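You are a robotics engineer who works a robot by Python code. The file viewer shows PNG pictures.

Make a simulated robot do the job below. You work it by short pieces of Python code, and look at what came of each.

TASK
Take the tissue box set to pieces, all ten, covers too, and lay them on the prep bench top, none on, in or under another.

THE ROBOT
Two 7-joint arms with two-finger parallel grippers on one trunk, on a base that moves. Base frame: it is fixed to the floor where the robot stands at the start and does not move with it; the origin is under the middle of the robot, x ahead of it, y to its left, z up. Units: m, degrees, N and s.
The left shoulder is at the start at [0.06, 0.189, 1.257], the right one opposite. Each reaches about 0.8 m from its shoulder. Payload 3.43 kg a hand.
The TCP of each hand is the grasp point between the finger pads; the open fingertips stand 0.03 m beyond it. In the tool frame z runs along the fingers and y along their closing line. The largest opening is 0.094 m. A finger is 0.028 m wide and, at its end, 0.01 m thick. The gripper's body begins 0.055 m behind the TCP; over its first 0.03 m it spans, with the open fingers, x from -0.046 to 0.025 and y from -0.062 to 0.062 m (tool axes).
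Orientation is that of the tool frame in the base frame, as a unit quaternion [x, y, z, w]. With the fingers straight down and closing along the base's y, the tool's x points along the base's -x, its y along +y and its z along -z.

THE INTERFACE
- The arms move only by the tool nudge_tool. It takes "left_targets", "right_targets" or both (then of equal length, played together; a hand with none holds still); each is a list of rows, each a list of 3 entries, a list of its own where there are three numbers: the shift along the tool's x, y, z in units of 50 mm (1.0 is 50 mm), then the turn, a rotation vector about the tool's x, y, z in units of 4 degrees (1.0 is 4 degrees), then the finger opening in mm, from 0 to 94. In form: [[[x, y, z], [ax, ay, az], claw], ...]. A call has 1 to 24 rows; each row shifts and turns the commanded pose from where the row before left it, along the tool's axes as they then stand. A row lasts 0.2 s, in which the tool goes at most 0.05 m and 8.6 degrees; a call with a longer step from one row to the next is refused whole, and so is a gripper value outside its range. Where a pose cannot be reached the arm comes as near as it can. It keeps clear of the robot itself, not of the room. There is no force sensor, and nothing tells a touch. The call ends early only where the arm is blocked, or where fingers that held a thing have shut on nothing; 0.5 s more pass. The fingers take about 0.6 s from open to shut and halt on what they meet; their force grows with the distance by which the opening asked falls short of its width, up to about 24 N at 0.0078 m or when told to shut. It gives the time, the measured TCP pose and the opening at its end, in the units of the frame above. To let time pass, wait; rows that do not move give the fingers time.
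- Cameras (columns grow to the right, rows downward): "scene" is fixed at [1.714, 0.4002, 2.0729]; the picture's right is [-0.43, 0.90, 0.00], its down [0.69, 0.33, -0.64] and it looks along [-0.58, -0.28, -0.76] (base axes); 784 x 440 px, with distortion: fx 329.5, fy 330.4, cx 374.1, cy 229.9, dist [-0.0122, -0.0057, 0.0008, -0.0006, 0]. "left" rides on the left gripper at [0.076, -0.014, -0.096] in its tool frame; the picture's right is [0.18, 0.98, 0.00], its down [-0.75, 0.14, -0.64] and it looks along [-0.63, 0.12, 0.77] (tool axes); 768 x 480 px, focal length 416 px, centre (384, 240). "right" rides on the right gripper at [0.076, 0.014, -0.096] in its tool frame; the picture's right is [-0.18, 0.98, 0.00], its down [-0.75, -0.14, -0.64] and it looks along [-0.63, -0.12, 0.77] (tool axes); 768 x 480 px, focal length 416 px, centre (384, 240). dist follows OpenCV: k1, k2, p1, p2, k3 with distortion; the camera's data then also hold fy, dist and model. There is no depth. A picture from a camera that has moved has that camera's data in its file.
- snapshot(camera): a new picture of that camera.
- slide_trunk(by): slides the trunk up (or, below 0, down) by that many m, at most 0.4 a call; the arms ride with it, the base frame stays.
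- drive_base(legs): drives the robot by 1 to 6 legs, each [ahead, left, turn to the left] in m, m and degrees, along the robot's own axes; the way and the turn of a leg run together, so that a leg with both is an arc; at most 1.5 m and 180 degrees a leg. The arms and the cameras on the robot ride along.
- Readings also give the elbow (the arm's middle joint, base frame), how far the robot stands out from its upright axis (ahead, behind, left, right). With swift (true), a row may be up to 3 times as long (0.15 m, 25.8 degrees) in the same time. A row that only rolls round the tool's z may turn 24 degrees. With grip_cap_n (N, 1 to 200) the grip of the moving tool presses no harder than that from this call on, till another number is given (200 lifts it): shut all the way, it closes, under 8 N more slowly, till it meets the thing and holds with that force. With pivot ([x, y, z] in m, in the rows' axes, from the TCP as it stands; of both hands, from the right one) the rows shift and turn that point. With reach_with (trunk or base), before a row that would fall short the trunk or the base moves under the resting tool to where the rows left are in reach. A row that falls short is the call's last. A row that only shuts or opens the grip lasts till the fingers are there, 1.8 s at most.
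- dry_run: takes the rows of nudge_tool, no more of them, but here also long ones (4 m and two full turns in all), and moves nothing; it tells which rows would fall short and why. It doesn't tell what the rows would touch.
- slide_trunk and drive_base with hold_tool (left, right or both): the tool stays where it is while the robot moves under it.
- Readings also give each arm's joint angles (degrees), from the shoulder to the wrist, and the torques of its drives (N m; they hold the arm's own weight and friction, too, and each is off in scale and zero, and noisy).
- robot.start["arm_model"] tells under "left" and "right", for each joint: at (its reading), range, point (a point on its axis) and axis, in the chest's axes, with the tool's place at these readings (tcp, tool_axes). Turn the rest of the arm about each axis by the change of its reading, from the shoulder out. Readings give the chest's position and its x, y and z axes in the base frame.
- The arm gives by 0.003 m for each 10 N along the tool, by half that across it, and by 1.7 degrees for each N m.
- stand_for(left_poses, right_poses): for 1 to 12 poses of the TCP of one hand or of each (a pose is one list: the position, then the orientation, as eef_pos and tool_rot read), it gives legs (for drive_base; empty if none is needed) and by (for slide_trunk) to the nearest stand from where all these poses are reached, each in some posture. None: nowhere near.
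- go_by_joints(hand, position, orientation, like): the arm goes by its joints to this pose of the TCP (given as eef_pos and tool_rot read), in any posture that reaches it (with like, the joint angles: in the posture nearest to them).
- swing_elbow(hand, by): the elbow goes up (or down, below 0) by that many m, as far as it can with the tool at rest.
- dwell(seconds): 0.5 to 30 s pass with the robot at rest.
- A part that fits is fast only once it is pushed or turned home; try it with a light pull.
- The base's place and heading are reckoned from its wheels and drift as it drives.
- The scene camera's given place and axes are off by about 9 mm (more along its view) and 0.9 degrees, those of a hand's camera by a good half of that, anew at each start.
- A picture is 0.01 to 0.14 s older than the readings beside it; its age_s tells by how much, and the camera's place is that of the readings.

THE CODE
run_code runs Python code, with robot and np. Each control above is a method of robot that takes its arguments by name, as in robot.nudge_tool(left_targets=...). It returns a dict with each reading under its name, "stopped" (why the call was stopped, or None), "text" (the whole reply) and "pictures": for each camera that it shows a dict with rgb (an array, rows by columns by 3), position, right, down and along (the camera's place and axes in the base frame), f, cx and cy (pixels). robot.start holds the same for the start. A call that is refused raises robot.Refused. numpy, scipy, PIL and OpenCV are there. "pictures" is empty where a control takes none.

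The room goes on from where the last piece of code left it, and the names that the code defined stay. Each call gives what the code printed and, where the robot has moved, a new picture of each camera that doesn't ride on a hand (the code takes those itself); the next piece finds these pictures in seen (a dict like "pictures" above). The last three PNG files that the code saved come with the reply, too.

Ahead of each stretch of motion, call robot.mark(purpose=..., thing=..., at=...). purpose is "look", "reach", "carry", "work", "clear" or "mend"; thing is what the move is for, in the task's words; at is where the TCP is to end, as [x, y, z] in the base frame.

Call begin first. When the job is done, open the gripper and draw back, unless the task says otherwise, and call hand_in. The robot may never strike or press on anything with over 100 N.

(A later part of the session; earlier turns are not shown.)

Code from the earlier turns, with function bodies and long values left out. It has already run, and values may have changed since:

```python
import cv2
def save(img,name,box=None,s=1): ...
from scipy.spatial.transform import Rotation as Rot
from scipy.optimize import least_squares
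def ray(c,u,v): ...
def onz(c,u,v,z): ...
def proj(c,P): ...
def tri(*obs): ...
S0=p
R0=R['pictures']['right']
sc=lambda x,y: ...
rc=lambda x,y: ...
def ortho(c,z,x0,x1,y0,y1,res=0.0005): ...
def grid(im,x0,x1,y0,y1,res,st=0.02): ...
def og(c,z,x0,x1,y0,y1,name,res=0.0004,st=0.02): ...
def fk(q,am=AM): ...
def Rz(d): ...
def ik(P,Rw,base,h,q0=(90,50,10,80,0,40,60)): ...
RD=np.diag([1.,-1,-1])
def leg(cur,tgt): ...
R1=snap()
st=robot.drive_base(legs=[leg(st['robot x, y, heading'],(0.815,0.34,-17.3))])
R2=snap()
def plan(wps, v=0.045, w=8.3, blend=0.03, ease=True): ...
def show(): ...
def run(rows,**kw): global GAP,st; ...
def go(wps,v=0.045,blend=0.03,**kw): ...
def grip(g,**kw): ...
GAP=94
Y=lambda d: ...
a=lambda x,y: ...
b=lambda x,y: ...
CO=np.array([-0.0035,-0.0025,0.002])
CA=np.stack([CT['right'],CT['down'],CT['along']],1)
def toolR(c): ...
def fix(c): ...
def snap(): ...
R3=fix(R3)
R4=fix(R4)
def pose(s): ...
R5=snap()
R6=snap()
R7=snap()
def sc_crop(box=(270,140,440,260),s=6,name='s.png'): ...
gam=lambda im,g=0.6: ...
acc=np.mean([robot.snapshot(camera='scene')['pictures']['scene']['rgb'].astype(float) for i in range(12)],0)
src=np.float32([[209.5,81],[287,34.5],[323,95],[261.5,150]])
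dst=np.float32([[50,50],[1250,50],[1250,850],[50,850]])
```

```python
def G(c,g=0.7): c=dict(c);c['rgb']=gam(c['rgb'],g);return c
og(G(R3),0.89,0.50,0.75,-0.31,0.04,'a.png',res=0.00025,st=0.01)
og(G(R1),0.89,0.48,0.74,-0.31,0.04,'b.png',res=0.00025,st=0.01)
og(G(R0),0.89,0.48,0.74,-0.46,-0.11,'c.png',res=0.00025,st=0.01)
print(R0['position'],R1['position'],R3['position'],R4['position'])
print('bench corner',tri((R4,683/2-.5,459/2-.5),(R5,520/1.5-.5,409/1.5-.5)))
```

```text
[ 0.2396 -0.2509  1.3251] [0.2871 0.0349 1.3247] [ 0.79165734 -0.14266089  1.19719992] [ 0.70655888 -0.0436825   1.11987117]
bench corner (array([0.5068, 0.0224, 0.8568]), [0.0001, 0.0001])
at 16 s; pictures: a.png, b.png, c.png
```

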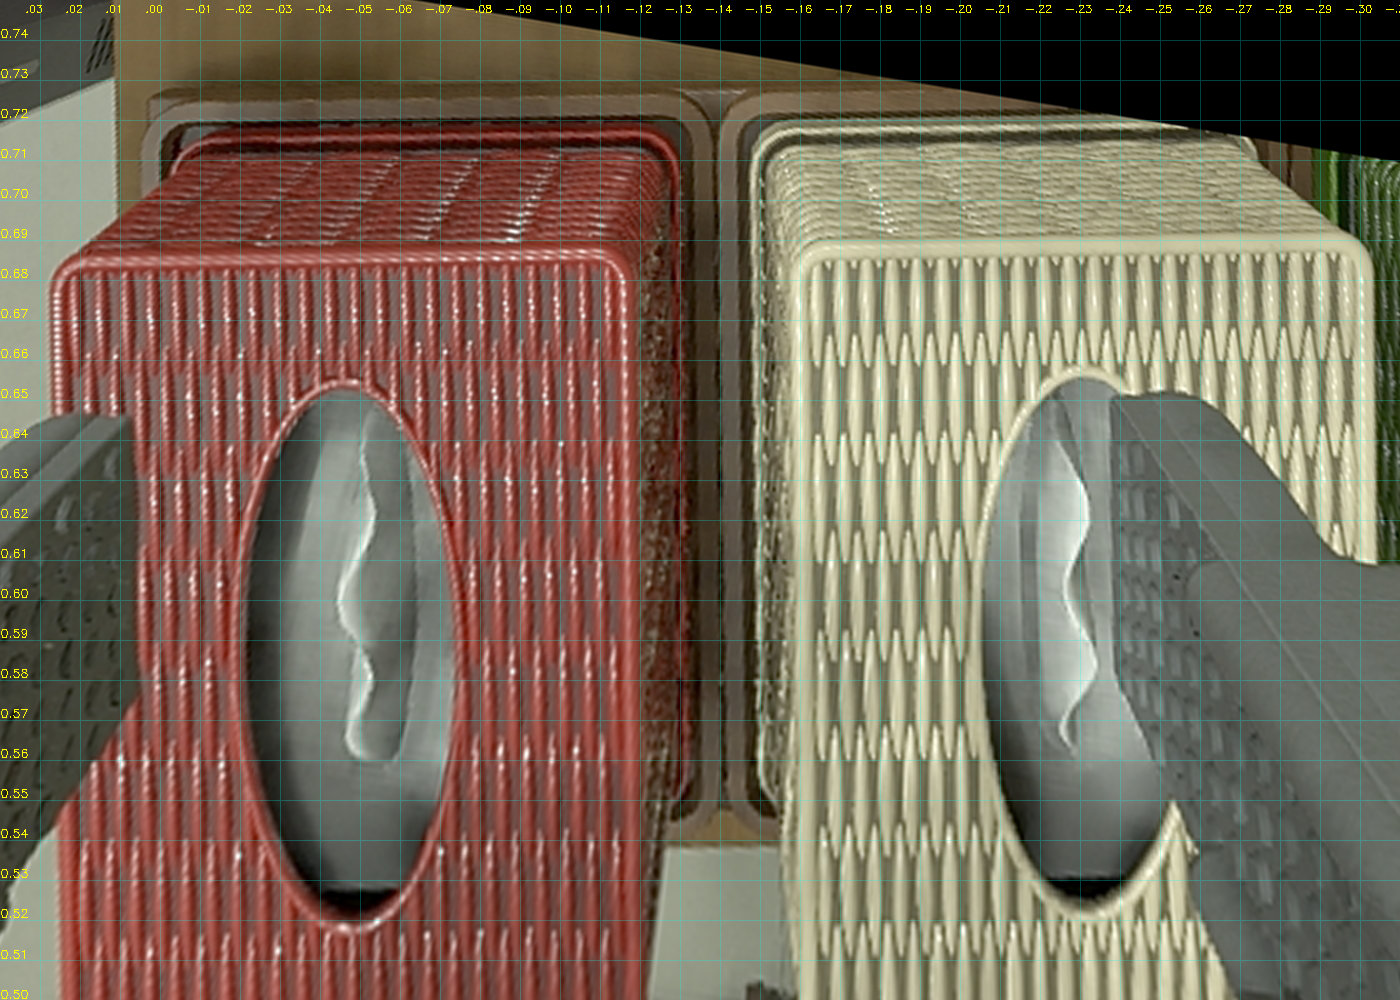

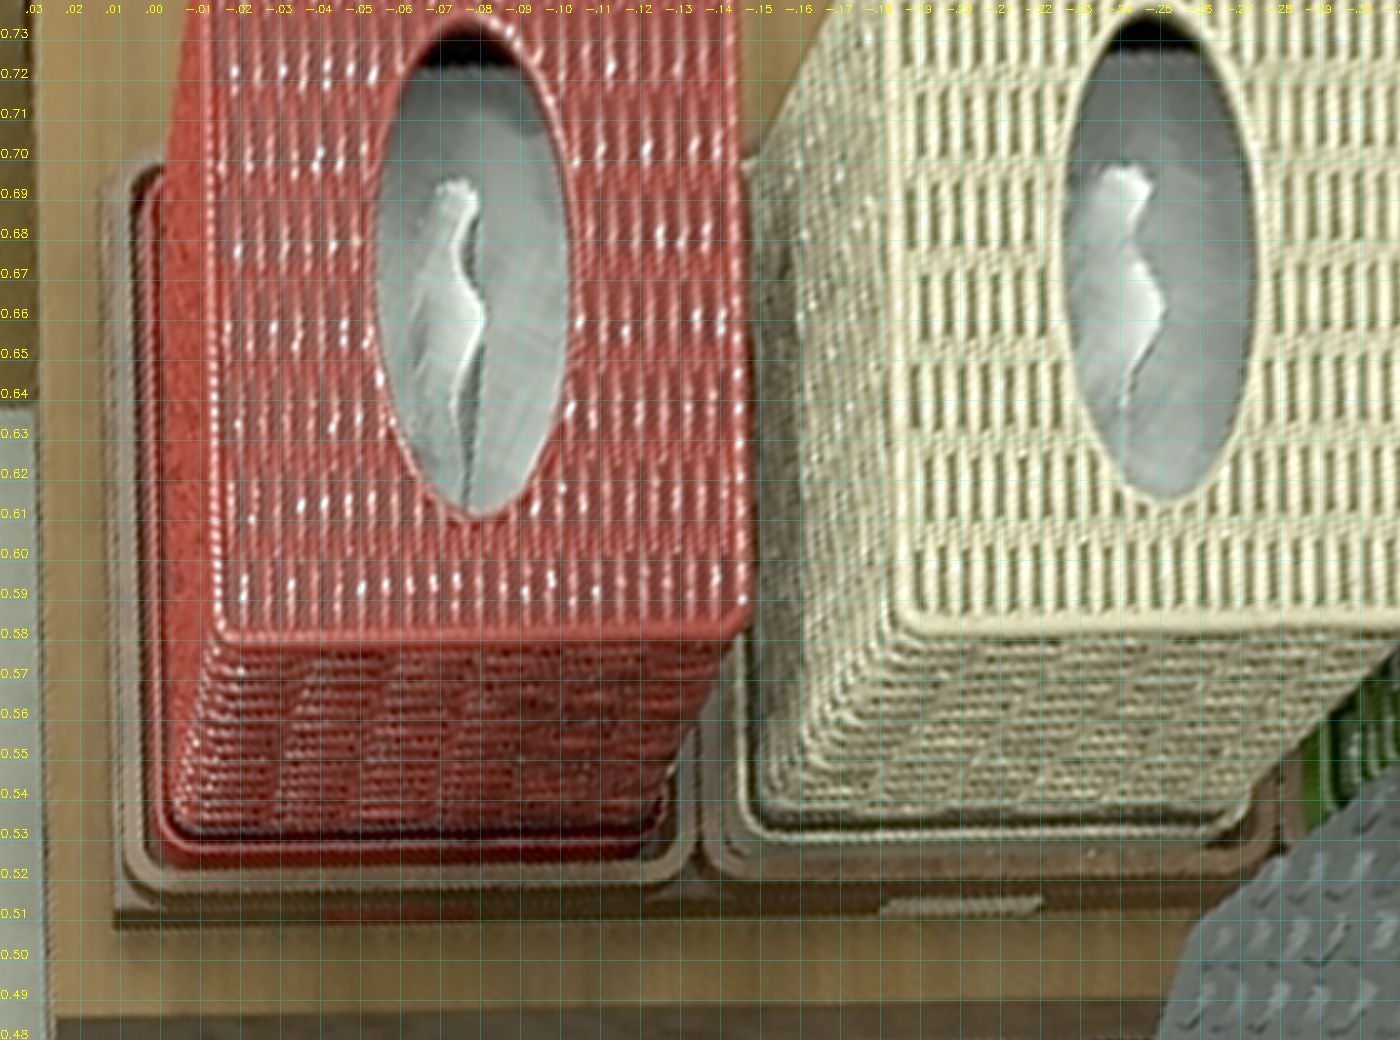

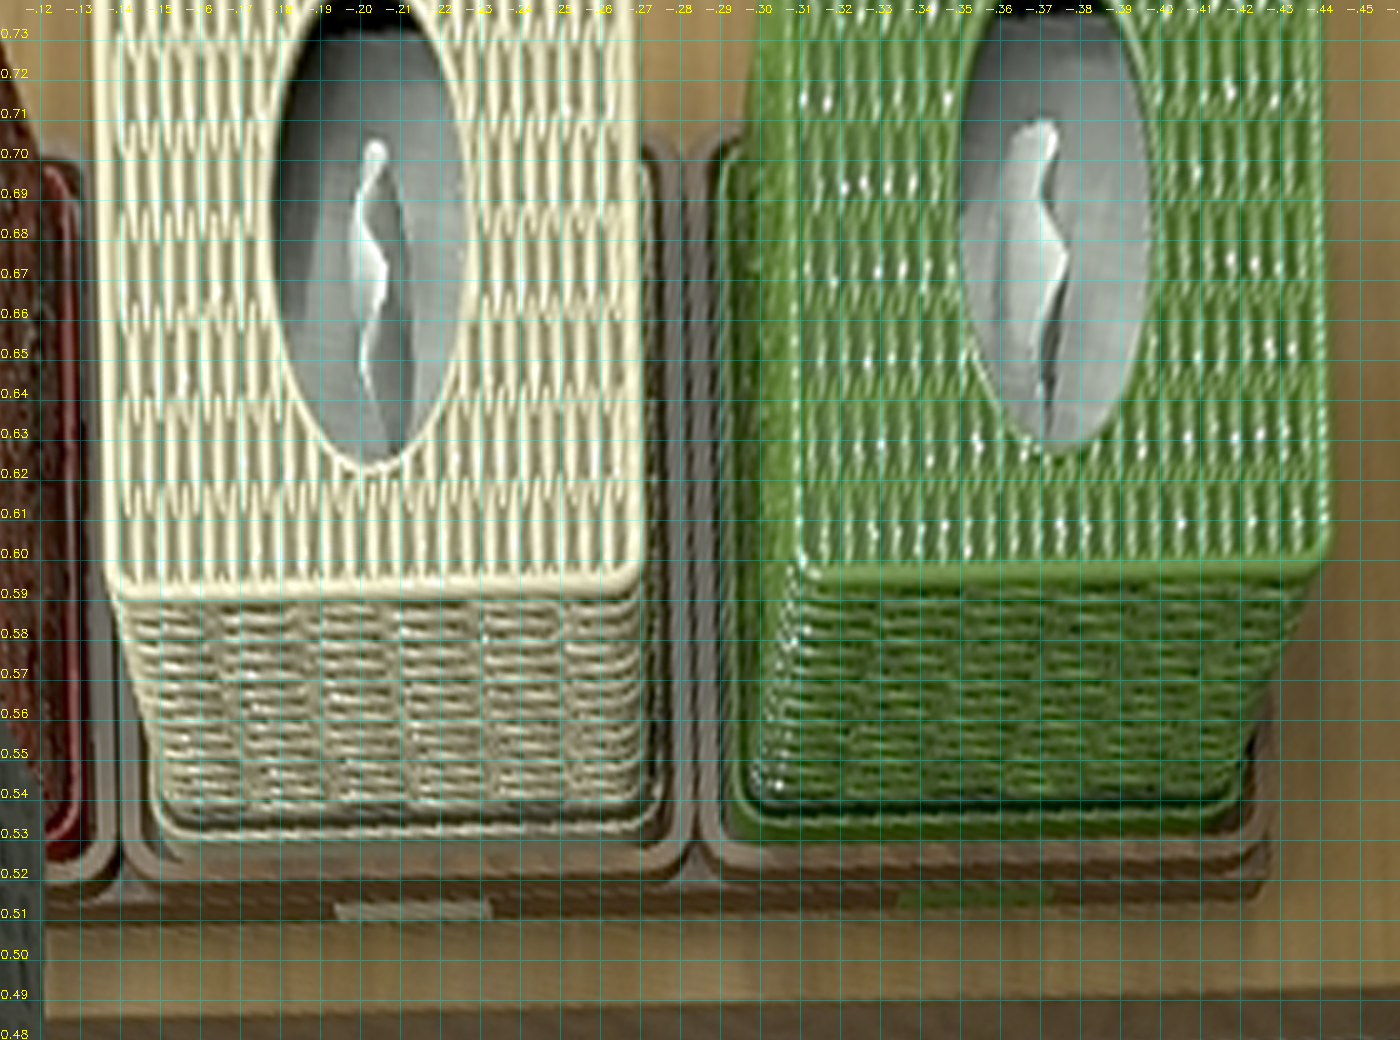

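```python
AL=robot.start['arm_model']['left']
def ikg(P,Rw,am,q0,dz=0):
    B=np.array(st['chest axes']).T;o=np.array(st['chest position'])+[0,0,dz]
    Pl=B.T@(np.array(P)-o);Rl=Rot.from_matrix(B.T@Rw).as_matrix()
    lo,hi=np.array(am['range']).T
    def f(q):
        t,Rm,_=fk(q,am);return np.r_[t-Pl,0.2*Rot.from_matrix(Rm@Rl.T).as_rotvec(),1e-6*(q-np.array(q0))]
    s=least_squares(f,q0,bounds=(lo+2,hi-2))
    return s.x.round(0),round(float(np.linalg.norm(s.fun[:6])),4),(fk(s.x,am)[2]@B.T+o).round(2)
def H(yaw=0,al=4):
    a=np.radians(al);z=np.array([0,-np.cos(a),-np.sin(a)]);x=np.array([0,-np.sin(a),np.cos(a)])
    return Rz(yaw)@np.stack([x,np.cross(z,x),z],1)
for x,yaw in [(1.23,1),(1.13,1),(1.04,1),(1.04,-15),(0.87,-35),(0.87,-45)]:
  for y,z in [(0.017,0.90),(0.07,0.93)]:
    for q0 in [(-40,80,30,50,-40,-60,140),(-40,80,30,50,40,-60,-140)]:
        q,e,pts=ikg((x,y,z),H(yaw),AL,q0)
        if e<0.002: print(x,yaw,y,q,e,pts[3],pts[5])
print('chair',tri((R2,601,40),(S0,397,377)),tri((R2,573,55),(S0,371,365)))
print('edge',onz(R2,450,0,0.866),onz(R2,577,314,0.866))
print(robot.stand_for(left_poses=[[x,0.017,0.90]+Rot.from_matrix(H(yw)).as_quat().tolist() for x,yw in [(1.22,1),(1.04,1),(0.88,-35)]])['text'])
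L1=robot.snapshot(camera='left')['pictures']['left'];save(L1['rgb'],'l.png',s=1.5)
```

```text
1.23 1 0.017 [ -26.   86.   32.   46.  -47.  -75. -168.] 0.0 [1.15 0.3  1.16] [1.23 0.22 0.91]
1.23 1 0.07 [ -20.   69.   52.   46.  -53.  -78. -170.] 0.0 [1.15 0.33 1.2 ] [1.23 0.27 0.94]
1.13 1 0.017 [ -38.   70.   74.   18.  -35.  -72. -170.] 0.0 [1.06 0.32 1.16] [1.13 0.22 0.91]
1.13 1 0.07 [ -32.   55.   93.   18.  -41.  -75. -170.] 0.0018 [1.06 0.35 1.2 ] [1.13 0.27 0.94]
1.04 -15 0.017 [ -44.   69.   81.   11.  -46.  -73. -167.] 0.0 [1.04 0.32 1.16] [1.09 0.21 0.91]
1.04 -15 0.07 [-38.  86.  11.  99. -49. -96. 168.] 0.0 [1.12 0.23 1.21] [1.09 0.27 0.94]
0.87 -35 0.017 [ -64.   68.   78.   19.  -45.  -75. -169.] 0.0 [0.97 0.29 1.17] [0.99 0.18 0.91]
0.87 -35 0.07 [-62.  76.  31.  87. -45. -97. 170.] 0.0 [0.99 0.2  1.21] [0.99 0.24 0.94]
0.87 -45 0.017 [ -60.   73.   62.   32.  -59.  -79. -168.] 0.0 [0.99 0.26 1.17] [1.01 0.16 0.91]
0.87 -45 0.07 [-58.  86.  10.  96. -59. -92. 169.] 0.0 [1.02 0.19 1.22] [1.01 0.21 0.94]
0.87 -45 0.07 [ -58.   55.   88.   25.  -61.  -80. -169.] 0.0 [0.99 0.3  1.2 ] [1.01 0.21 0.94]
chair (array([1.2994, 0.2736, 0.5851]), [0.0331, 0.0331]) (array([1.2979, 0.1869, 0.624 ]), [0.0013, 0.0013])
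edge [1.07878497 0.03595872 0.866     ] [1.61239475 0.04267819 0.866     ]
legs: [[-0.075, 0.0, 0.0]]
by: -0.2
at 16 s; pictures: scene, l.png
```

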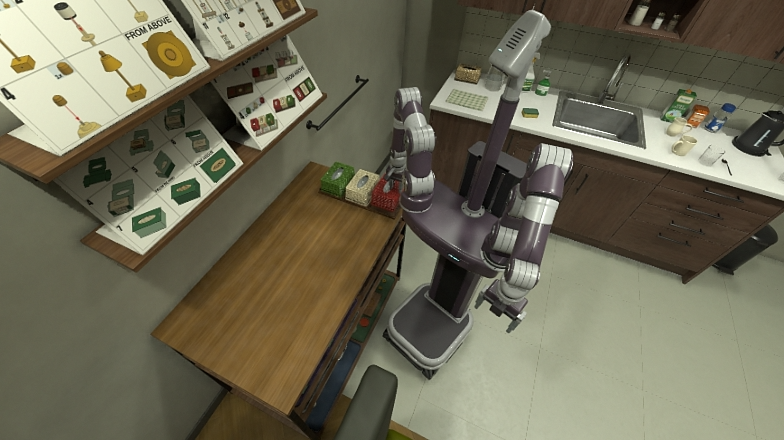

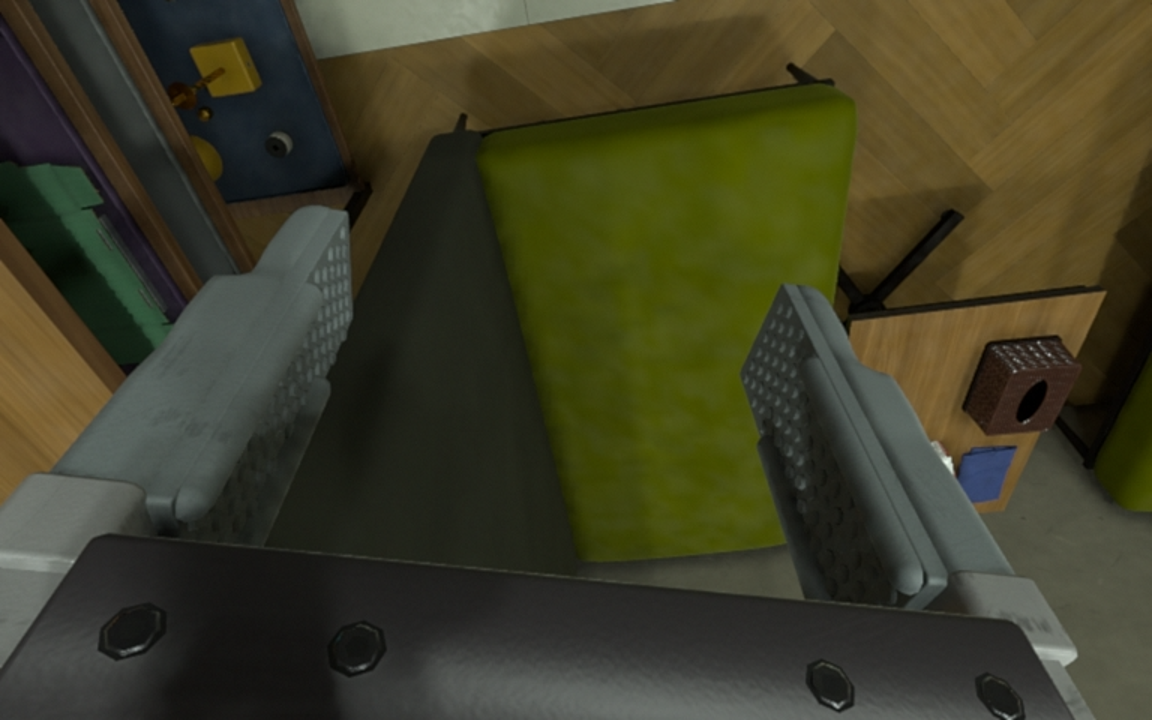

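```python
rows=plan([((0.83,-0.032,1.002),Y(1),0,0.035),((1.0,-0.045,1.002),None,0,0.035),((1.22,-0.024,0.99),None,0,0.035),((1.22,-0.024,0.9635),None,0,0.009)],blend=0.02)
print(len(rows),robot.dry_run(right_targets=rows)['text'])
def HD(yaw=0,al=2): return H(yaw,al)@Rz(180)
for x,yaw in [(1.22,1),(1.03,1),(1.03,-15),(0.87,-35),(0.87,-45)]:
  for y,z in [(0.025,0.90),(0.06,0.92)]:
        q,e,pts=ikg((x,y,z),HD(yaw),AL,(-40,80,30,50,-40,-60,0));print(x,yaw,y,q,e,pts[3],pts[5])
  print(robot.stand_for(left_poses=[[x,0.025,0.90]+Rot.from_matrix(HD(yaw)).as_quat().tolist()])['text'].replace('\n',' '))
```

```text
20 every row is in reach
1.22 1 0.025 [-26.  86.  32.  48. -46. -78.  10.] 0.0 [1.15 0.3  1.16] [1.22 0.23 0.91]
1.22 1 0.06 [-22.  78.  37.  56. -50. -83.   6.] 0.0 [1.16 0.31 1.19] [1.22 0.26 0.93]
legs: [] by: -0.1
1.03 1 0.025 [-54.  78.  42.  66. -17. -95.  -2.] 0.0 [1.03 0.23 1.18] [1.03 0.23 0.91]
1.03 1 0.06 [ -52.   70.   51.   71.  -19. -100.   -4.] 0.0 [1.03 0.24 1.2 ] [1.03 0.26 0.93]
legs: [] by: -0.1
1.03 -15 0.025 [-45.  78.  42.  60. -42. -89.  -1.] 0.0 [1.07 0.25 1.18] [1.08 0.22 0.91]
1.03 -15 0.06 [-41.  72.  47.  69. -46. -93.  -5.] 0.0 [1.08 0.26 1.2 ] [1.08 0.26 0.93]
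legs: [] by: 0.0
0.87 -35 0.025 [-64.  79.  40.  63. -43. -89.  -1.] 0.0 [0.98 0.22 1.18] [0.99 0.19 0.91]
0.87 -35 0.06 [-62.  74.  42.  73. -45. -95.  -7.] 0.0 [0.99 0.22 1.2 ] [0.99 0.23 0.93]
legs: [] by: -0.1
0.87 -45 0.025 [-59.  81.  38.  57. -58. -86.   3.] 0.0 [1.   0.22 1.17] [1.01 0.17 0.91]
0.87 -45 0.06 [-58.  75.  41.  68. -59. -90.  -3.] 0.0 [1.01 0.22 1.2 ] [1.01 0.2  0.93]
legs: [] by: -0.1
at 16 s; pictures: scene
```

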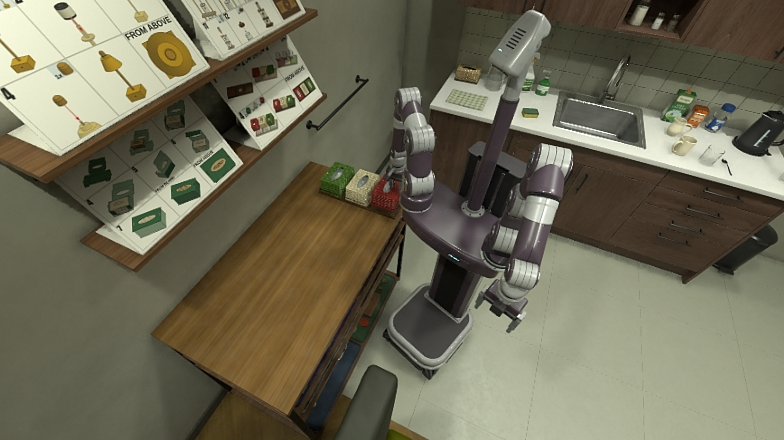

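```python
CNs={'right':np.array([0.076,0.014,-0.096]),'left':np.array([0.076,-0.014,-0.096])}
COs={'right':CO,'left':np.zeros(3)}
RL=Rot.from_quat(st['left_tool_rot']).as_matrix()
CAs={'right':CA,'left':RL.T@np.stack([L1['right'],L1['down'],L1['along']],1)}
print(CAs['left'],RL.T@(L1['position']-st['left_eef_pos']))
CTL={'position':CNs['left'],'right':CAs['left'][:,0],'down':CAs['left'][:,1],'along':CAs['left'][:,2],'f':L1['f'],'cx':384,'cy':240}
for n,(u,v) in {'Lf':(348,211),'Lb':(353,317),'Rf':(782,285),'Rb':(740,376)}.items(): print(n,onz(CTL,u/1.5-.5,v/1.5-.5,0.03).round(4))
def snap(h='right'):
    c=dict(robot.snapshot(camera=h)['pictures'][h]);Rm=Rot.from_matrix(np.stack([c['right'],c['down'],c['along']],1)@CAs[h].T).as_matrix()
    c['tcp']=c['position']-Rm@CNs[h];c['position']=c['position']+Rm@COs[h];c['R']=Rm;return c
HAND='right';GAPS={'right':0,'left':94}
def pose(s,h=None):
    h=h or HAND;return (np.array(s[h+'_eef_pos'])+snap(h)['tcp'])/2,Rot.from_quat(s[h+'_tool_rot']).as_matrix()
def pl(h,wps,**kw):
    global HAND,GAP
    HAND=h;GAP=GAPS[h];r=plan(wps,**kw);HAND='right';return r
def show(hs=('right',)):
    print('t',st['time'],'stopped',st['stopped'],'chest z',st['chest position'][2])
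    for h in hs:
        P,Rm=pose(st,h);ref=RD if h=='right' else HD(0,0)
        print(' ',h,P.round(4),'rot',np.degrees(Rot.from_matrix(Rm@ref.T).as_rotvec()).round(1),'gap',st[h+'_finger_gap'],'\n   q',st[h+'_joint angles'],'tq',st[h+'_joint torques'])
def run2(r=None,l=None,**kw):
    global st
    a={}
    if r and l:
        n=max(len(r),len(l));r=r+[[[0,0,0],[0,0,0],r[-1][2]]]*(n-len(r));l=l+[[[0,0,0],[0,0,0],l[-1][2]]]*(n-len(l))
    if r:a['right_targets']=r
    if l:a['left_targets']=l
    st=robot.nudge_tool(**a,**kw)
    if r:GAPS['right']=r[-1][2]
    if l:GAPS['left']=l[-1][2]
    show([h for h,x in (('right',r),('left',l)) if x])
    if st['stopped']: print(st['text'][:400])
lrows=pl('left',[((1.26,0.27,1.06),HD(35,45),60,0.04),((1.22,0.085,0.925),HD(1,2),36,0.03)],blend=0.15)
print(len(lrows),robot.dry_run(left_targets=lrows)['text'])
t=pl('left',[((1.26,0.27,1.06),HD(35,45),60),((1.22,0.085,0.925),HD(1,2),36),((1.22,0.02,0.895),None,36)],blend=0.15)
print(len(t),robot.dry_run(left_targets=t)['text'])
```

```text
[[ 0.18388103 -0.75362382 -0.63097269]
 [ 0.98302204  0.14032524  0.11874192]
 [-0.001      -0.6421      0.7667    ]] [ 0.07436613 -0.01257174 -0.096     ]
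Lf [ 0.0052 -0.0517  0.03  ]
Lb [-0.0239 -0.0518  0.03  ]
Rf [0.0045 0.0495 0.03  ]
Rb [-0.0249  0.0497  0.03  ]
16 left hand would fall short: row 12, 13, 14, 15, 16 (row 12: joint 3, 6 at its end (1 is at the shoulder); short by 0.005 m and 1.0 degrees; another posture of the arm reaches the last pose; with reach_with the robot looks for a place from which the rows are in reach)
16 left hand would fall short: row 11, 12, 13, 14 (row 11: joint 3, 6 at its end (1 is at the shoulder); short by 0.02 m and 5.0 degrees; another posture of the arm reaches the last pose; with reach_with the robot looks for a place from which the rows are in reach)
at 16 s; pictures: scene
```

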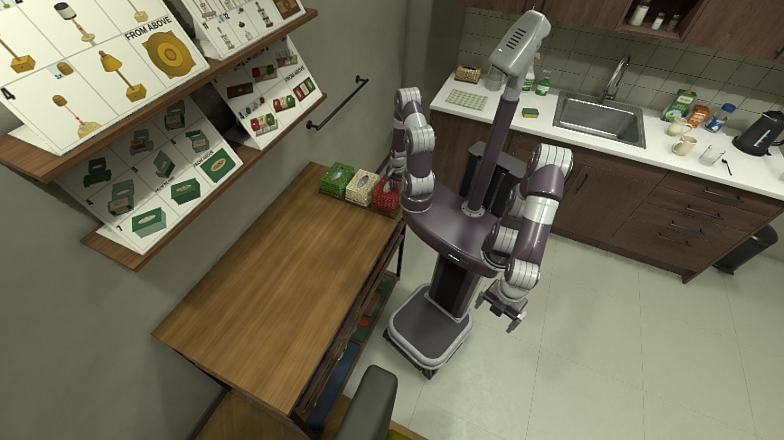

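```python
B=np.array(st['chest axes']).T;o=np.array(st['chest position'])
def fkw(q,am):
    t,Rm,_=fk(q,am);B=np.array(st['chest axes']).T;return B@t+np.array(st['chest position']),Rot.from_matrix(B@Rm).as_matrix()
q0=np.array(st['left_joint angles']);q1,e,_=ikg((1.22,0.075,0.925),HD(1,2),AL,(-22,78,37,46,-50,-78,6));print(q1,e)
wps=[fkw(q0+(q1-q0)*f,AL)+(94-58*f,) for f in (.2,.4,.6,.8)]+[((1.22,0.075,0.925),HD(1,2),36)]
print([w[0].round(2) for w in wps])
t=pl('left',wps+[((1.22,0.02,0.895),None,36)]);print(len(t),robot.dry_run(left_targets=t)['text'])
for mid in [((1.26,0.2,1.1),HD(20,30)),((1.26,0.25,1.0),HD(35,45)),((1.26,0.18,1.0),HD(20,40)),((1.3,0.25,1.1),HD(35,20))]:
    t=pl('left',[mid+(60,),((1.22,0.075,0.925),HD(1,2),36),((1.22,0.02,0.895),None,36)],blend=0.15)
    print(len(t),robot.dry_run(left_targets=t)['text'])
```

```text
[-20.  75.  41.  57. -51. -84.   5.] 0.0
Traceback (most recent call last):
  File "code22", line 7, in <module>
    print([w[0].round(2) for w in wps])
           ^^^^^^^^^^
AttributeError: 'tuple' object has no attribute 'round'. Did you mean: 'count'?
at 16 s; pictures: none, as the robot has not moved
```

```python
print([np.round(w[0],2) for w in wps])
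t=pl('left',wps+[((1.22,0.02,0.895),None,36)]);print(len(t),robot.dry_run(left_targets=t)['text'])
for mid in [((1.26,0.2,1.1),HD(20,30)),((1.26,0.25,1.0),HD(35,45)),((1.26,0.18,1.0),HD(20,40)),((1.3,0.25,1.1),HD(35,20))]:
    t=pl('left',[mid+(60,),((1.22,0.075,0.925),HD(1,2),36),((1.22,0.02,0.895),None,36)],blend=0.15)
    print(len(t),robot.dry_run(left_targets=t)['text'])
```

```text
[array([1.35, 0.49, 1.17]), array([1.45, 0.39, 1.11]), array([1.46, 0.25, 1.04]), array([1.37, 0.12, 0.97]), array([1.22, 0.08, 0.92])]
20 every row is in reach
16 left hand would fall short: row 12, 13, 14, 15 (row 12: joint 3, 6 at its end (1 is at the shoulder); short by 0.033 m and 6.0 degrees; another posture of the arm reaches the last pose; with reach_with the robot looks for a place from which the rows are in reach)
16 left hand would fall short: row 11, 12, 13, 14 (row 11: joint 3, 6 at its end (1 is at the shoulder); short by 0.003 m and 1.0 degrees; another posture of the arm reaches the last pose; with reach_with the robot looks for a place from which the rows are in reach)
16 left hand would fall short: row 12, 13, 14 (row 12: joint 3, 6 at its end (1 is at the shoulder); short by 0.006 m and 2.0 degrees; another posture of the arm reaches the last pose; with reach_with the robot looks for a place from which the rows are in reach)
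17 left hand would fall short: row 10, 11, 12, 13, 14, 15 (row 10: joint 3, 6 at its end (1 is at the shoulder); short by 0.006 m and 2.0 degrees; another posture of the arm reaches the last pose; with reach_with the robot looks for a place from which the rows are in reach)
at 16 s; pictures: scene
```

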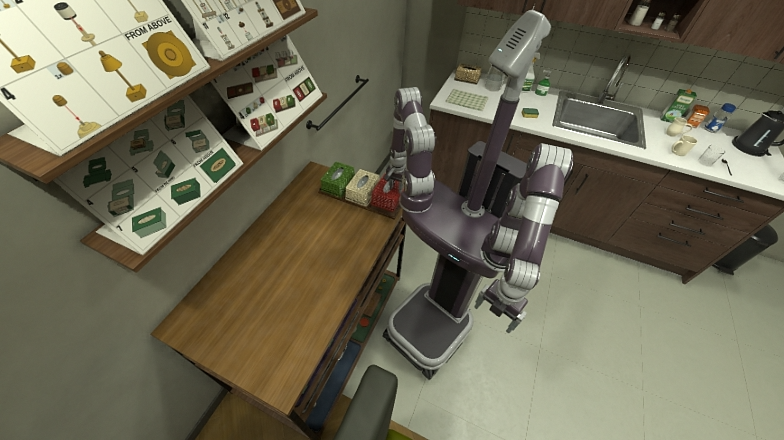

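```python
X,e=tri((R2,573,55),(S0,371,365),(L1,434/1.5,138/1.5));print(X,e)
COs['left']=np.array([0.007,0.001,0.002])
lrows=pl('left',wps,v=0.04);print(len(lrows))
d=robot.dry_run(left_targets=lrows,right_targets=rows) if len(lrows)==len(rows) else robot.dry_run(left_targets=lrows);print(d['text'])
if X[2]<0.72 and 'every row' in d['text']:
    robot.mark(purpose='carry',thing='red tissue box (cover, pack and base)',at=[1.22,-0.024,0.9635])
    run2(rows,lrows)
    R8=snap();L2=snap('left');save(R8['rgb'],'r.png',s=1.5);save(L2['rgb'],'l.png',s=1.5);sc_crop((250,160,480,400),4)
```

```text
[1.3324 0.2374 0.577 ] [0.038, 0.0723, 0.1037]
20
every row is in reach
t 18.8 stopped stopped in row 11 (left hand): the arm was blocked; the commanded pose is now the measured one chest z 1.2562
  right [ 0.9449 -0.0444  0.9998] rot [0.5 0.5 1. ] gap 0.0377 
   q [38.2, 13.4, 40.4, 127.2, 33.0, -0.5, 89.7] tq [0.99, -10.3, -6.06, -1.21, 0.08, -0.06, 0.09]
  left [1.4518 0.341  1.0811] rot [55.6  5.7 51. ] gap 0.0675 
   q [3.4, 40.0, 6.9, 106.0, -20.6, -14.9, -12.8] tq [-2.03, -9.27, -7.64, -6.31, -0.08, -1.53, -0.16]
time: 18.8
left_eef_pos: [1.4512, 0.3411, 1.0814]
left_tool_rot: [0.39, 0.85, 0.014, 0.353]
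left_finger_gap: 0.0675
left_joint angles: [3.4, 40.0, 6.9, 106.0, -20.6, -14.9, -12.8]
left_joint torques: [-2.03, -9.27, -7.64, -6.31, -0.08, -1.53, -0.16]
left_elbow: [1.1762, 0.4331, 1.4627]
right_eef_pos: [0.9449, -0.0442, 0.9994]
right_tool_rot: [1.0, 0.009, -0.004, -0.004]
right_finger_gap: 0.0377
ri
at 19 s; pictures: scene, r.png, l.png, s.png
```

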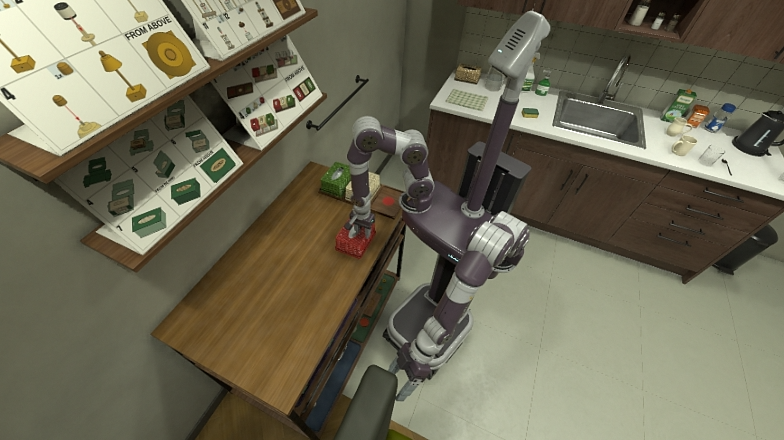

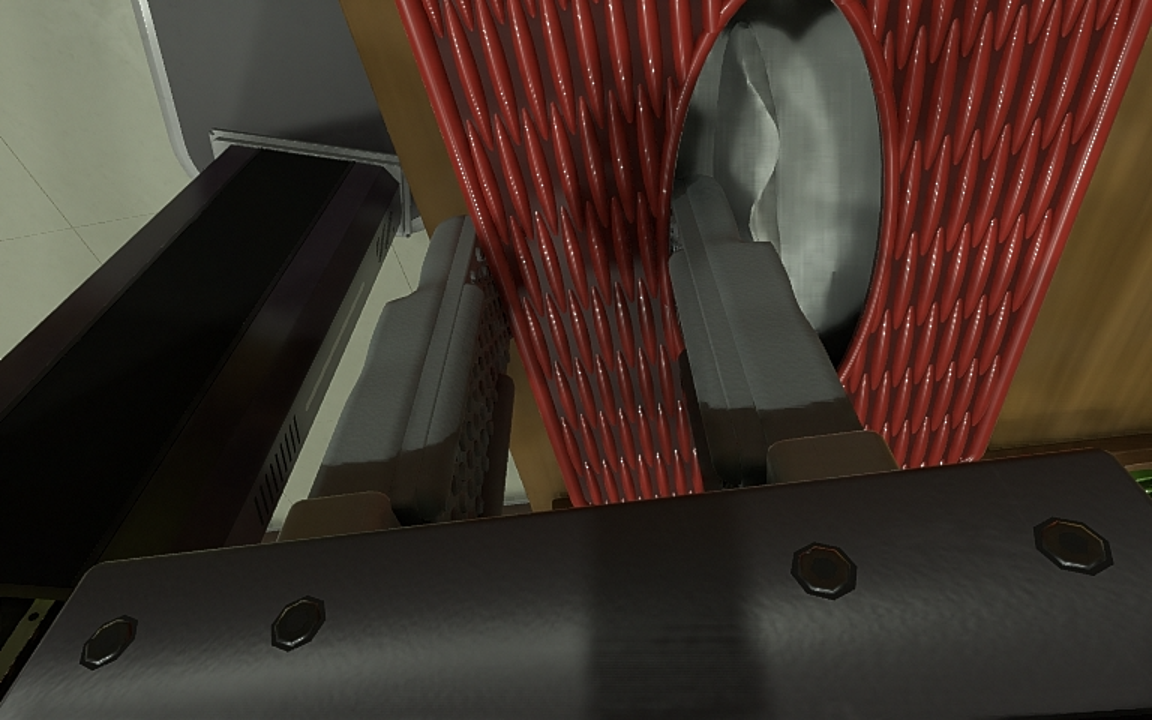

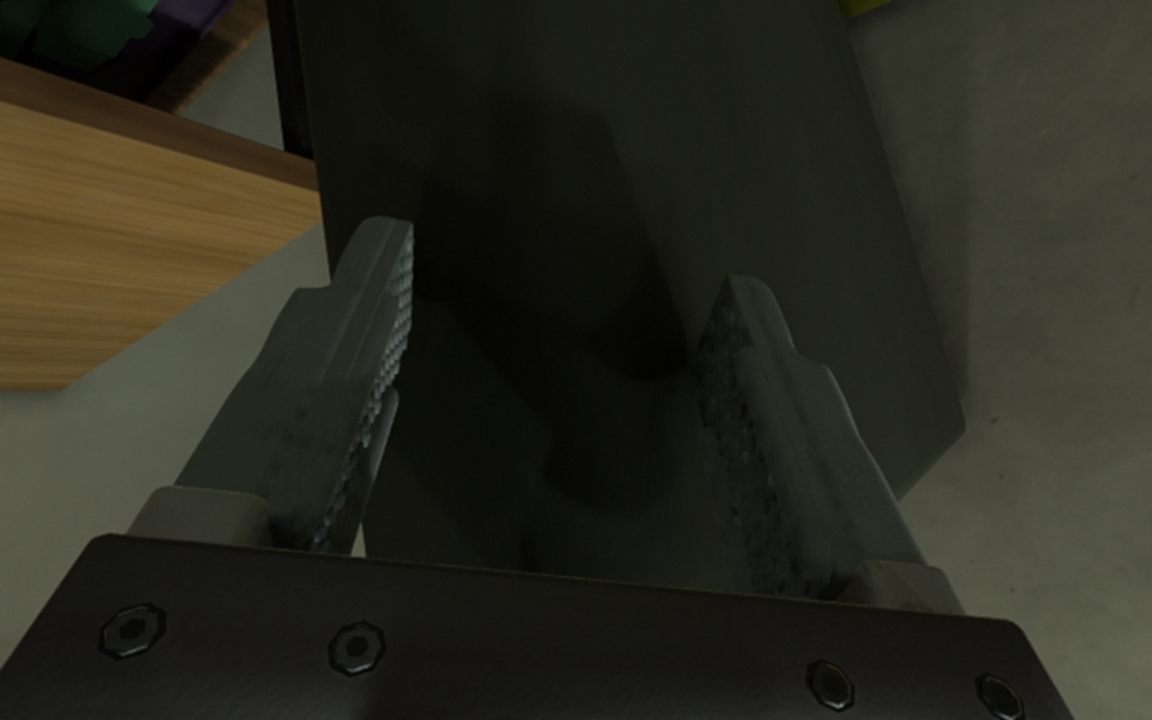

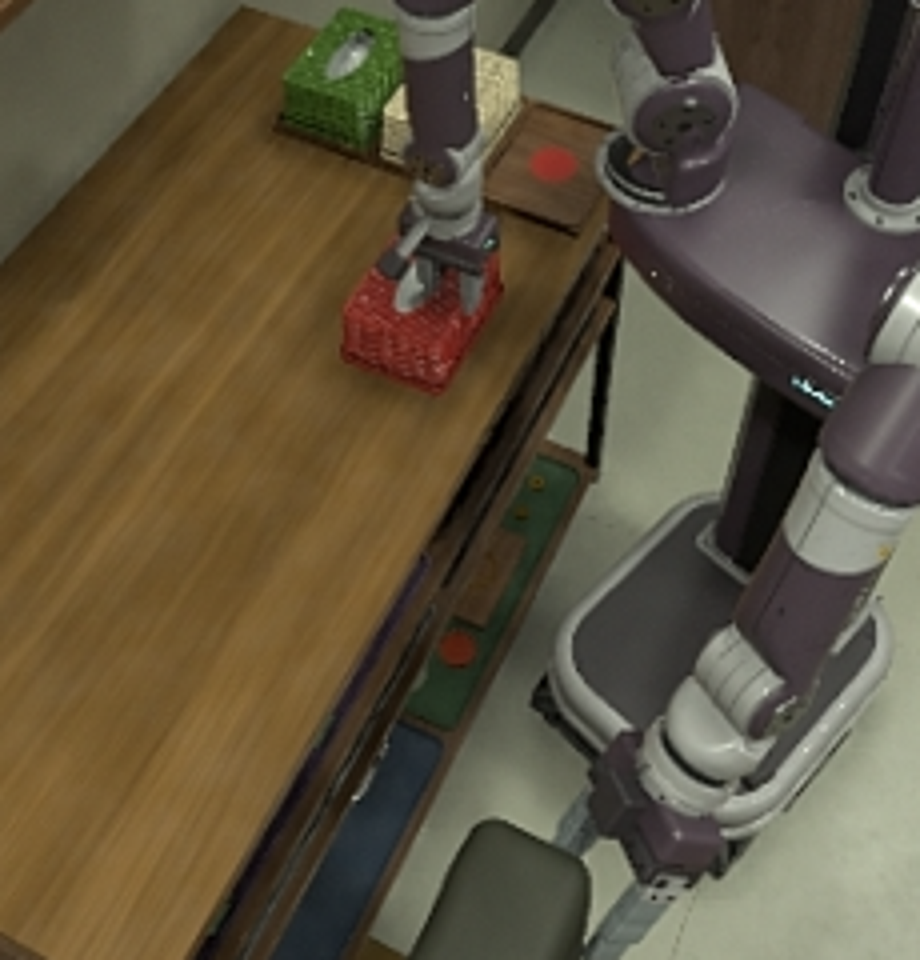

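```python
print('back bottom corner',tri((R2,570,57),(L1,432/1.5,137/1.5)),tri((R2,601,40),(L1,480/1.5,135/1.5)))
print('leg foot',tri((R2,542,44),(L1,464/1.5,116/1.5)))
for z in (1.05,1.1,1.15,1.2): print(z,onz(S0,371,365,z).round(3),onz(S0,397,377,z).round(3))
S2=seen['scene']
A=S0['rgb'][340:440,300:440];Bq=S2['rgb'][340:440,300:440]
save(np.hstack([A,Bq]),'a.png',s=5)
P,Rm=pose(st,'left');print(P,Rm.round(2))
for v in [(0.014,0.044,0.03),(-0.014,0.044,0.03),(0.014,-0.044,0.03),(-0.014,-0.044,0.03),(-0.046,0.062,-0.055),(0.076,-0.014,-0.096)]: print(v,(P+Rm@np.array(v)).round(3))
print(st['text'])
```

```text
back bottom corner (array([1.4568, 0.2566, 0.3047]), [0.0125, 0.0125]) (array([1.4653, 0.3323, 0.2877]), [0.0167, 0.0167])
leg foot (array([1.5115, 0.2574, 0.0288]), [0.0173, 0.0173])
1.05 [1.421 0.249 1.05 ] [1.418 0.333 1.05 ]
1.1 [1.435 0.256 1.1  ] [1.433 0.337 1.1  ]
1.15 [1.449 0.264 1.15 ] [1.447 0.34  1.15 ]
1.2 [1.464 0.271 1.2  ] [1.462 0.343 1.2  ]
[1.45260886 0.34104038 1.08109279] [[-0.45  0.65  0.61]
 [ 0.67  0.7  -0.25]
 [-0.59  0.3  -0.75]]
(0.014, 0.044, 0.03) [1.493 0.374 1.064]
(-0.014, 0.044, 0.03) [1.506 0.355 1.08 ]
(0.014, -0.044, 0.03) [1.436 0.312 1.037]
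(-0.014, -0.044, 0.03) [1.448 0.293 1.054]
(-0.046, 0.062, -0.055) [1.48  0.367 1.168]
(0.076, -0.014, -0.096) [1.351 0.407 1.104]
time: 18.8
left_eef_pos: [1.4512, 0.3411, 1.0814]
left_tool_rot: [0.39, 0.85, 0.014, 0.353]
left_finger_gap: 0.0675
left_joint angles: [3.4, 40.0, 6.9, 106.0, -20.6, -14.9, -12.8]
left_joint torques: [-2.03, -9.27, -7.64, -6.31, -0.08, -1.53, -0.16]
left_elbow: [1.1762, 0.4331, 1.4627]
right_eef_pos: [0.9449, -0.0442, 0.9994]
right_tool_rot: [1.0, 0.009, -0.004, -0.004]
right_finger_gap: 0.0377
right_joint angles: [38.2, 13.4, 40.4, 127.2, 33.0, -0.5, 89.7]
right_joint torques: [0.99, -10.3, -6.06, -1.21, 0.08, -0.06, 0.09]
right_elbow: [0.9323, -0.0183, 1.4769]
left joints allow a turn about the tool's z of: [300.0, -180.0]
right joints allow a turn about the tool's z of: [210.0, -290.0]
trunk travel left (down, up): [-0.828, 0.162]
robot x, y, heading: [0.8285, 0.3308, -17.8]
stands out: [0.636, 0.261, 0.264, 0.386]
chest position: [0.8279, 0.3323, 1.2562]
chest axes: [[0.951, -0.3093, 0.0], [0.3093, 0.951, 0.0008], [-0.0003, -0.0007, 1.0]]
stopped in row 11 (left hand): the arm was blocked; the commanded pose is now the measured one
at 19 s; pictures: a.png
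```

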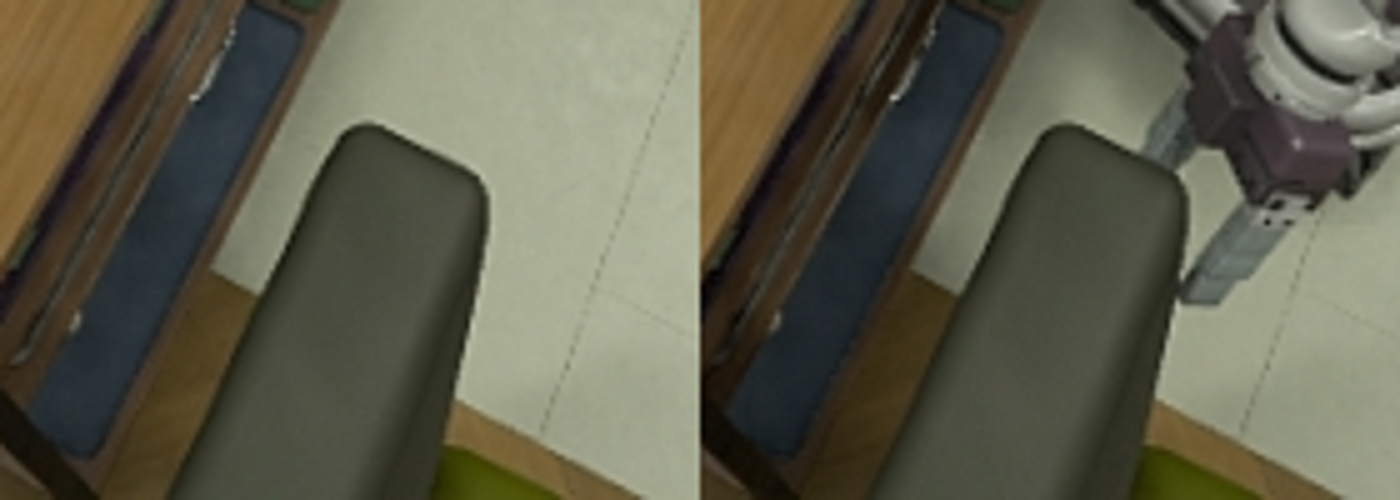

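```python
HP=np.array([(x,y,0.03) for x in(-.014,.014) for y in(-.045,.045)]+[(x,y,z) for x in(-.046,.025) for y in(-.062,.062) for z in(-.055,-.12)]+[(0.1,y,z) for y in(-.045,.02) for z in(-.08,-.13)]+[(x,y,-.24) for x in(-.05,.05) for y in(-.05,.05)])
def trace(h,rows):
    P,Rm=pose(st,h);out=[]
    for r in rows:
        P=P+Rm@(np.array(r[0])*.05);Rm=Rm@Rot.from_rotvec(np.radians(np.array(r[1])*4)).as_matrix();out.append(P+HP@Rm.T)
    return np.array(out)
def boxd(T,lo,hi): return np.linalg.norm(np.maximum(0,np.maximum(np.array(lo)-T,T-np.array(hi))),axis=2).min(1).round(3)
SEAT=((1.45,0.24,0),(2.5,0.35,1.13));BENCH=((0.5,-0.6,0),(1.66,0.036,0.868))
cands=[]
for mid in [((1.33,0.17,1.02),HD(25,22)),((1.33,0.15,0.98),HD(20,15)),((1.34,0.2,1.0),HD(30,30)),((1.3,0.15,1.02),HD(5,15))]:
    w=[((1.36,0.37,1.10),None,60,0.025),mid+(45,0.035),((1.22,0.075,0.925),HD(1,2),36,0.03)]
    t=pl('left',w+[((1.22,0.02,0.895),None,36)],blend=0.025)
    T=trace('left',t);cands.append(w)
    print(len(t),robot.dry_run(left_targets=t)['text'],boxd(T,*SEAT),boxd(T,*BENCH).min())
```

```text
17 every row is in reach [0.013 0.02  0.03  0.041 0.041 0.046 0.05  0.057 0.076 0.084 0.101 0.122
 0.14  0.153 0.166 0.18  0.184] 0.012
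17 every row is in reach [0.013 0.02  0.03  0.041 0.04  0.044 0.048 0.053 0.068 0.075 0.087 0.108
 0.13  0.146 0.163 0.18  0.184] 0.012
17 every row is in reach [0.013 0.02  0.03  0.041 0.04  0.043 0.046 0.05  0.065 0.08  0.098 0.118
 0.14  0.153 0.166 0.18  0.184] 0.012
18 every row is in reach [0.012 0.019 0.029 0.042 0.043 0.051 0.058 0.067 0.082 0.087 0.093 0.104
 0.118 0.133 0.148 0.165 0.18  0.184] 0.012
at 19 s; pictures: scene
```

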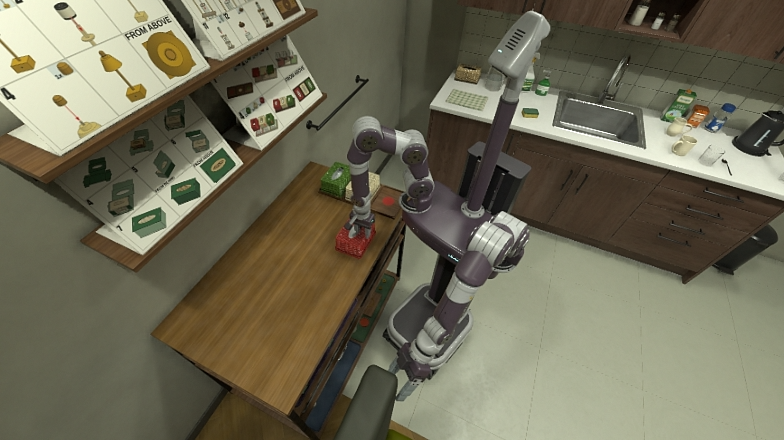

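```python
print('edge',onz(R8,340/1.5,0,0.866),onz(R8,532/1.5,511/1.5,0.866))
w=[((1.35,0.375,1.10),None,68,0.025)]+cands[3][1:]
lrows=pl('left',w,blend=0.025)
rows=pl('right',[((1.22,-0.024,0.99),Y(1),0,0.026),((1.22,-0.024,0.9635),None,0,0.009)],blend=0.02)
d=robot.dry_run(left_targets=lrows);print(len(lrows),len(rows),d['text'],boxd(trace('left',lrows),*SEAT))
if 'every row' in d['text']:
    robot.mark(purpose='mend',thing='left hand off the seat back, on to the red base',at=[1.22,0.075,0.925])
    run2(rows,lrows)
    R9=snap();L3=snap('left');save(R9['rgb'],'r.png',s=1.5);save(gam(L3['rgb'],.7),'l.png',s=2);sc_crop((250,160,480,400),4)
```

```text
edge [0.99042312 0.02630427 0.866     ] [0.71373776 0.02327306 0.866     ]
17 14 every row is in reach [0.013 0.02  0.03  0.048 0.052 0.055 0.062 0.069 0.078 0.088 0.091 0.098
 0.112 0.127 0.142 0.158 0.176]
t 24.4 stopped None chest z 1.2562
  right [ 1.2185 -0.0235  0.964 ] rot [-0.1  0.   1. ] gap 0.0377 
   q [3.9, 63.5, -15.2, 109.3, -0.2, 22.3, 157.3] tq [1.09, -17.85, -8.73, -3.89, -0.03, 0.03, 0.06]
  left [1.2195 0.0774 0.9292] rot [2.2 0.1 0.7] gap 0.0374 
   q [-19.7, 82.3, 20.7, 76.3, -51.5, -87.5, 0.5] tq [-0.28, -10.34, -6.18, -2.29, 0.05, -1.58, 0.05]
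at 24 s; pictures: scene, r.png, l.png, s.png
```

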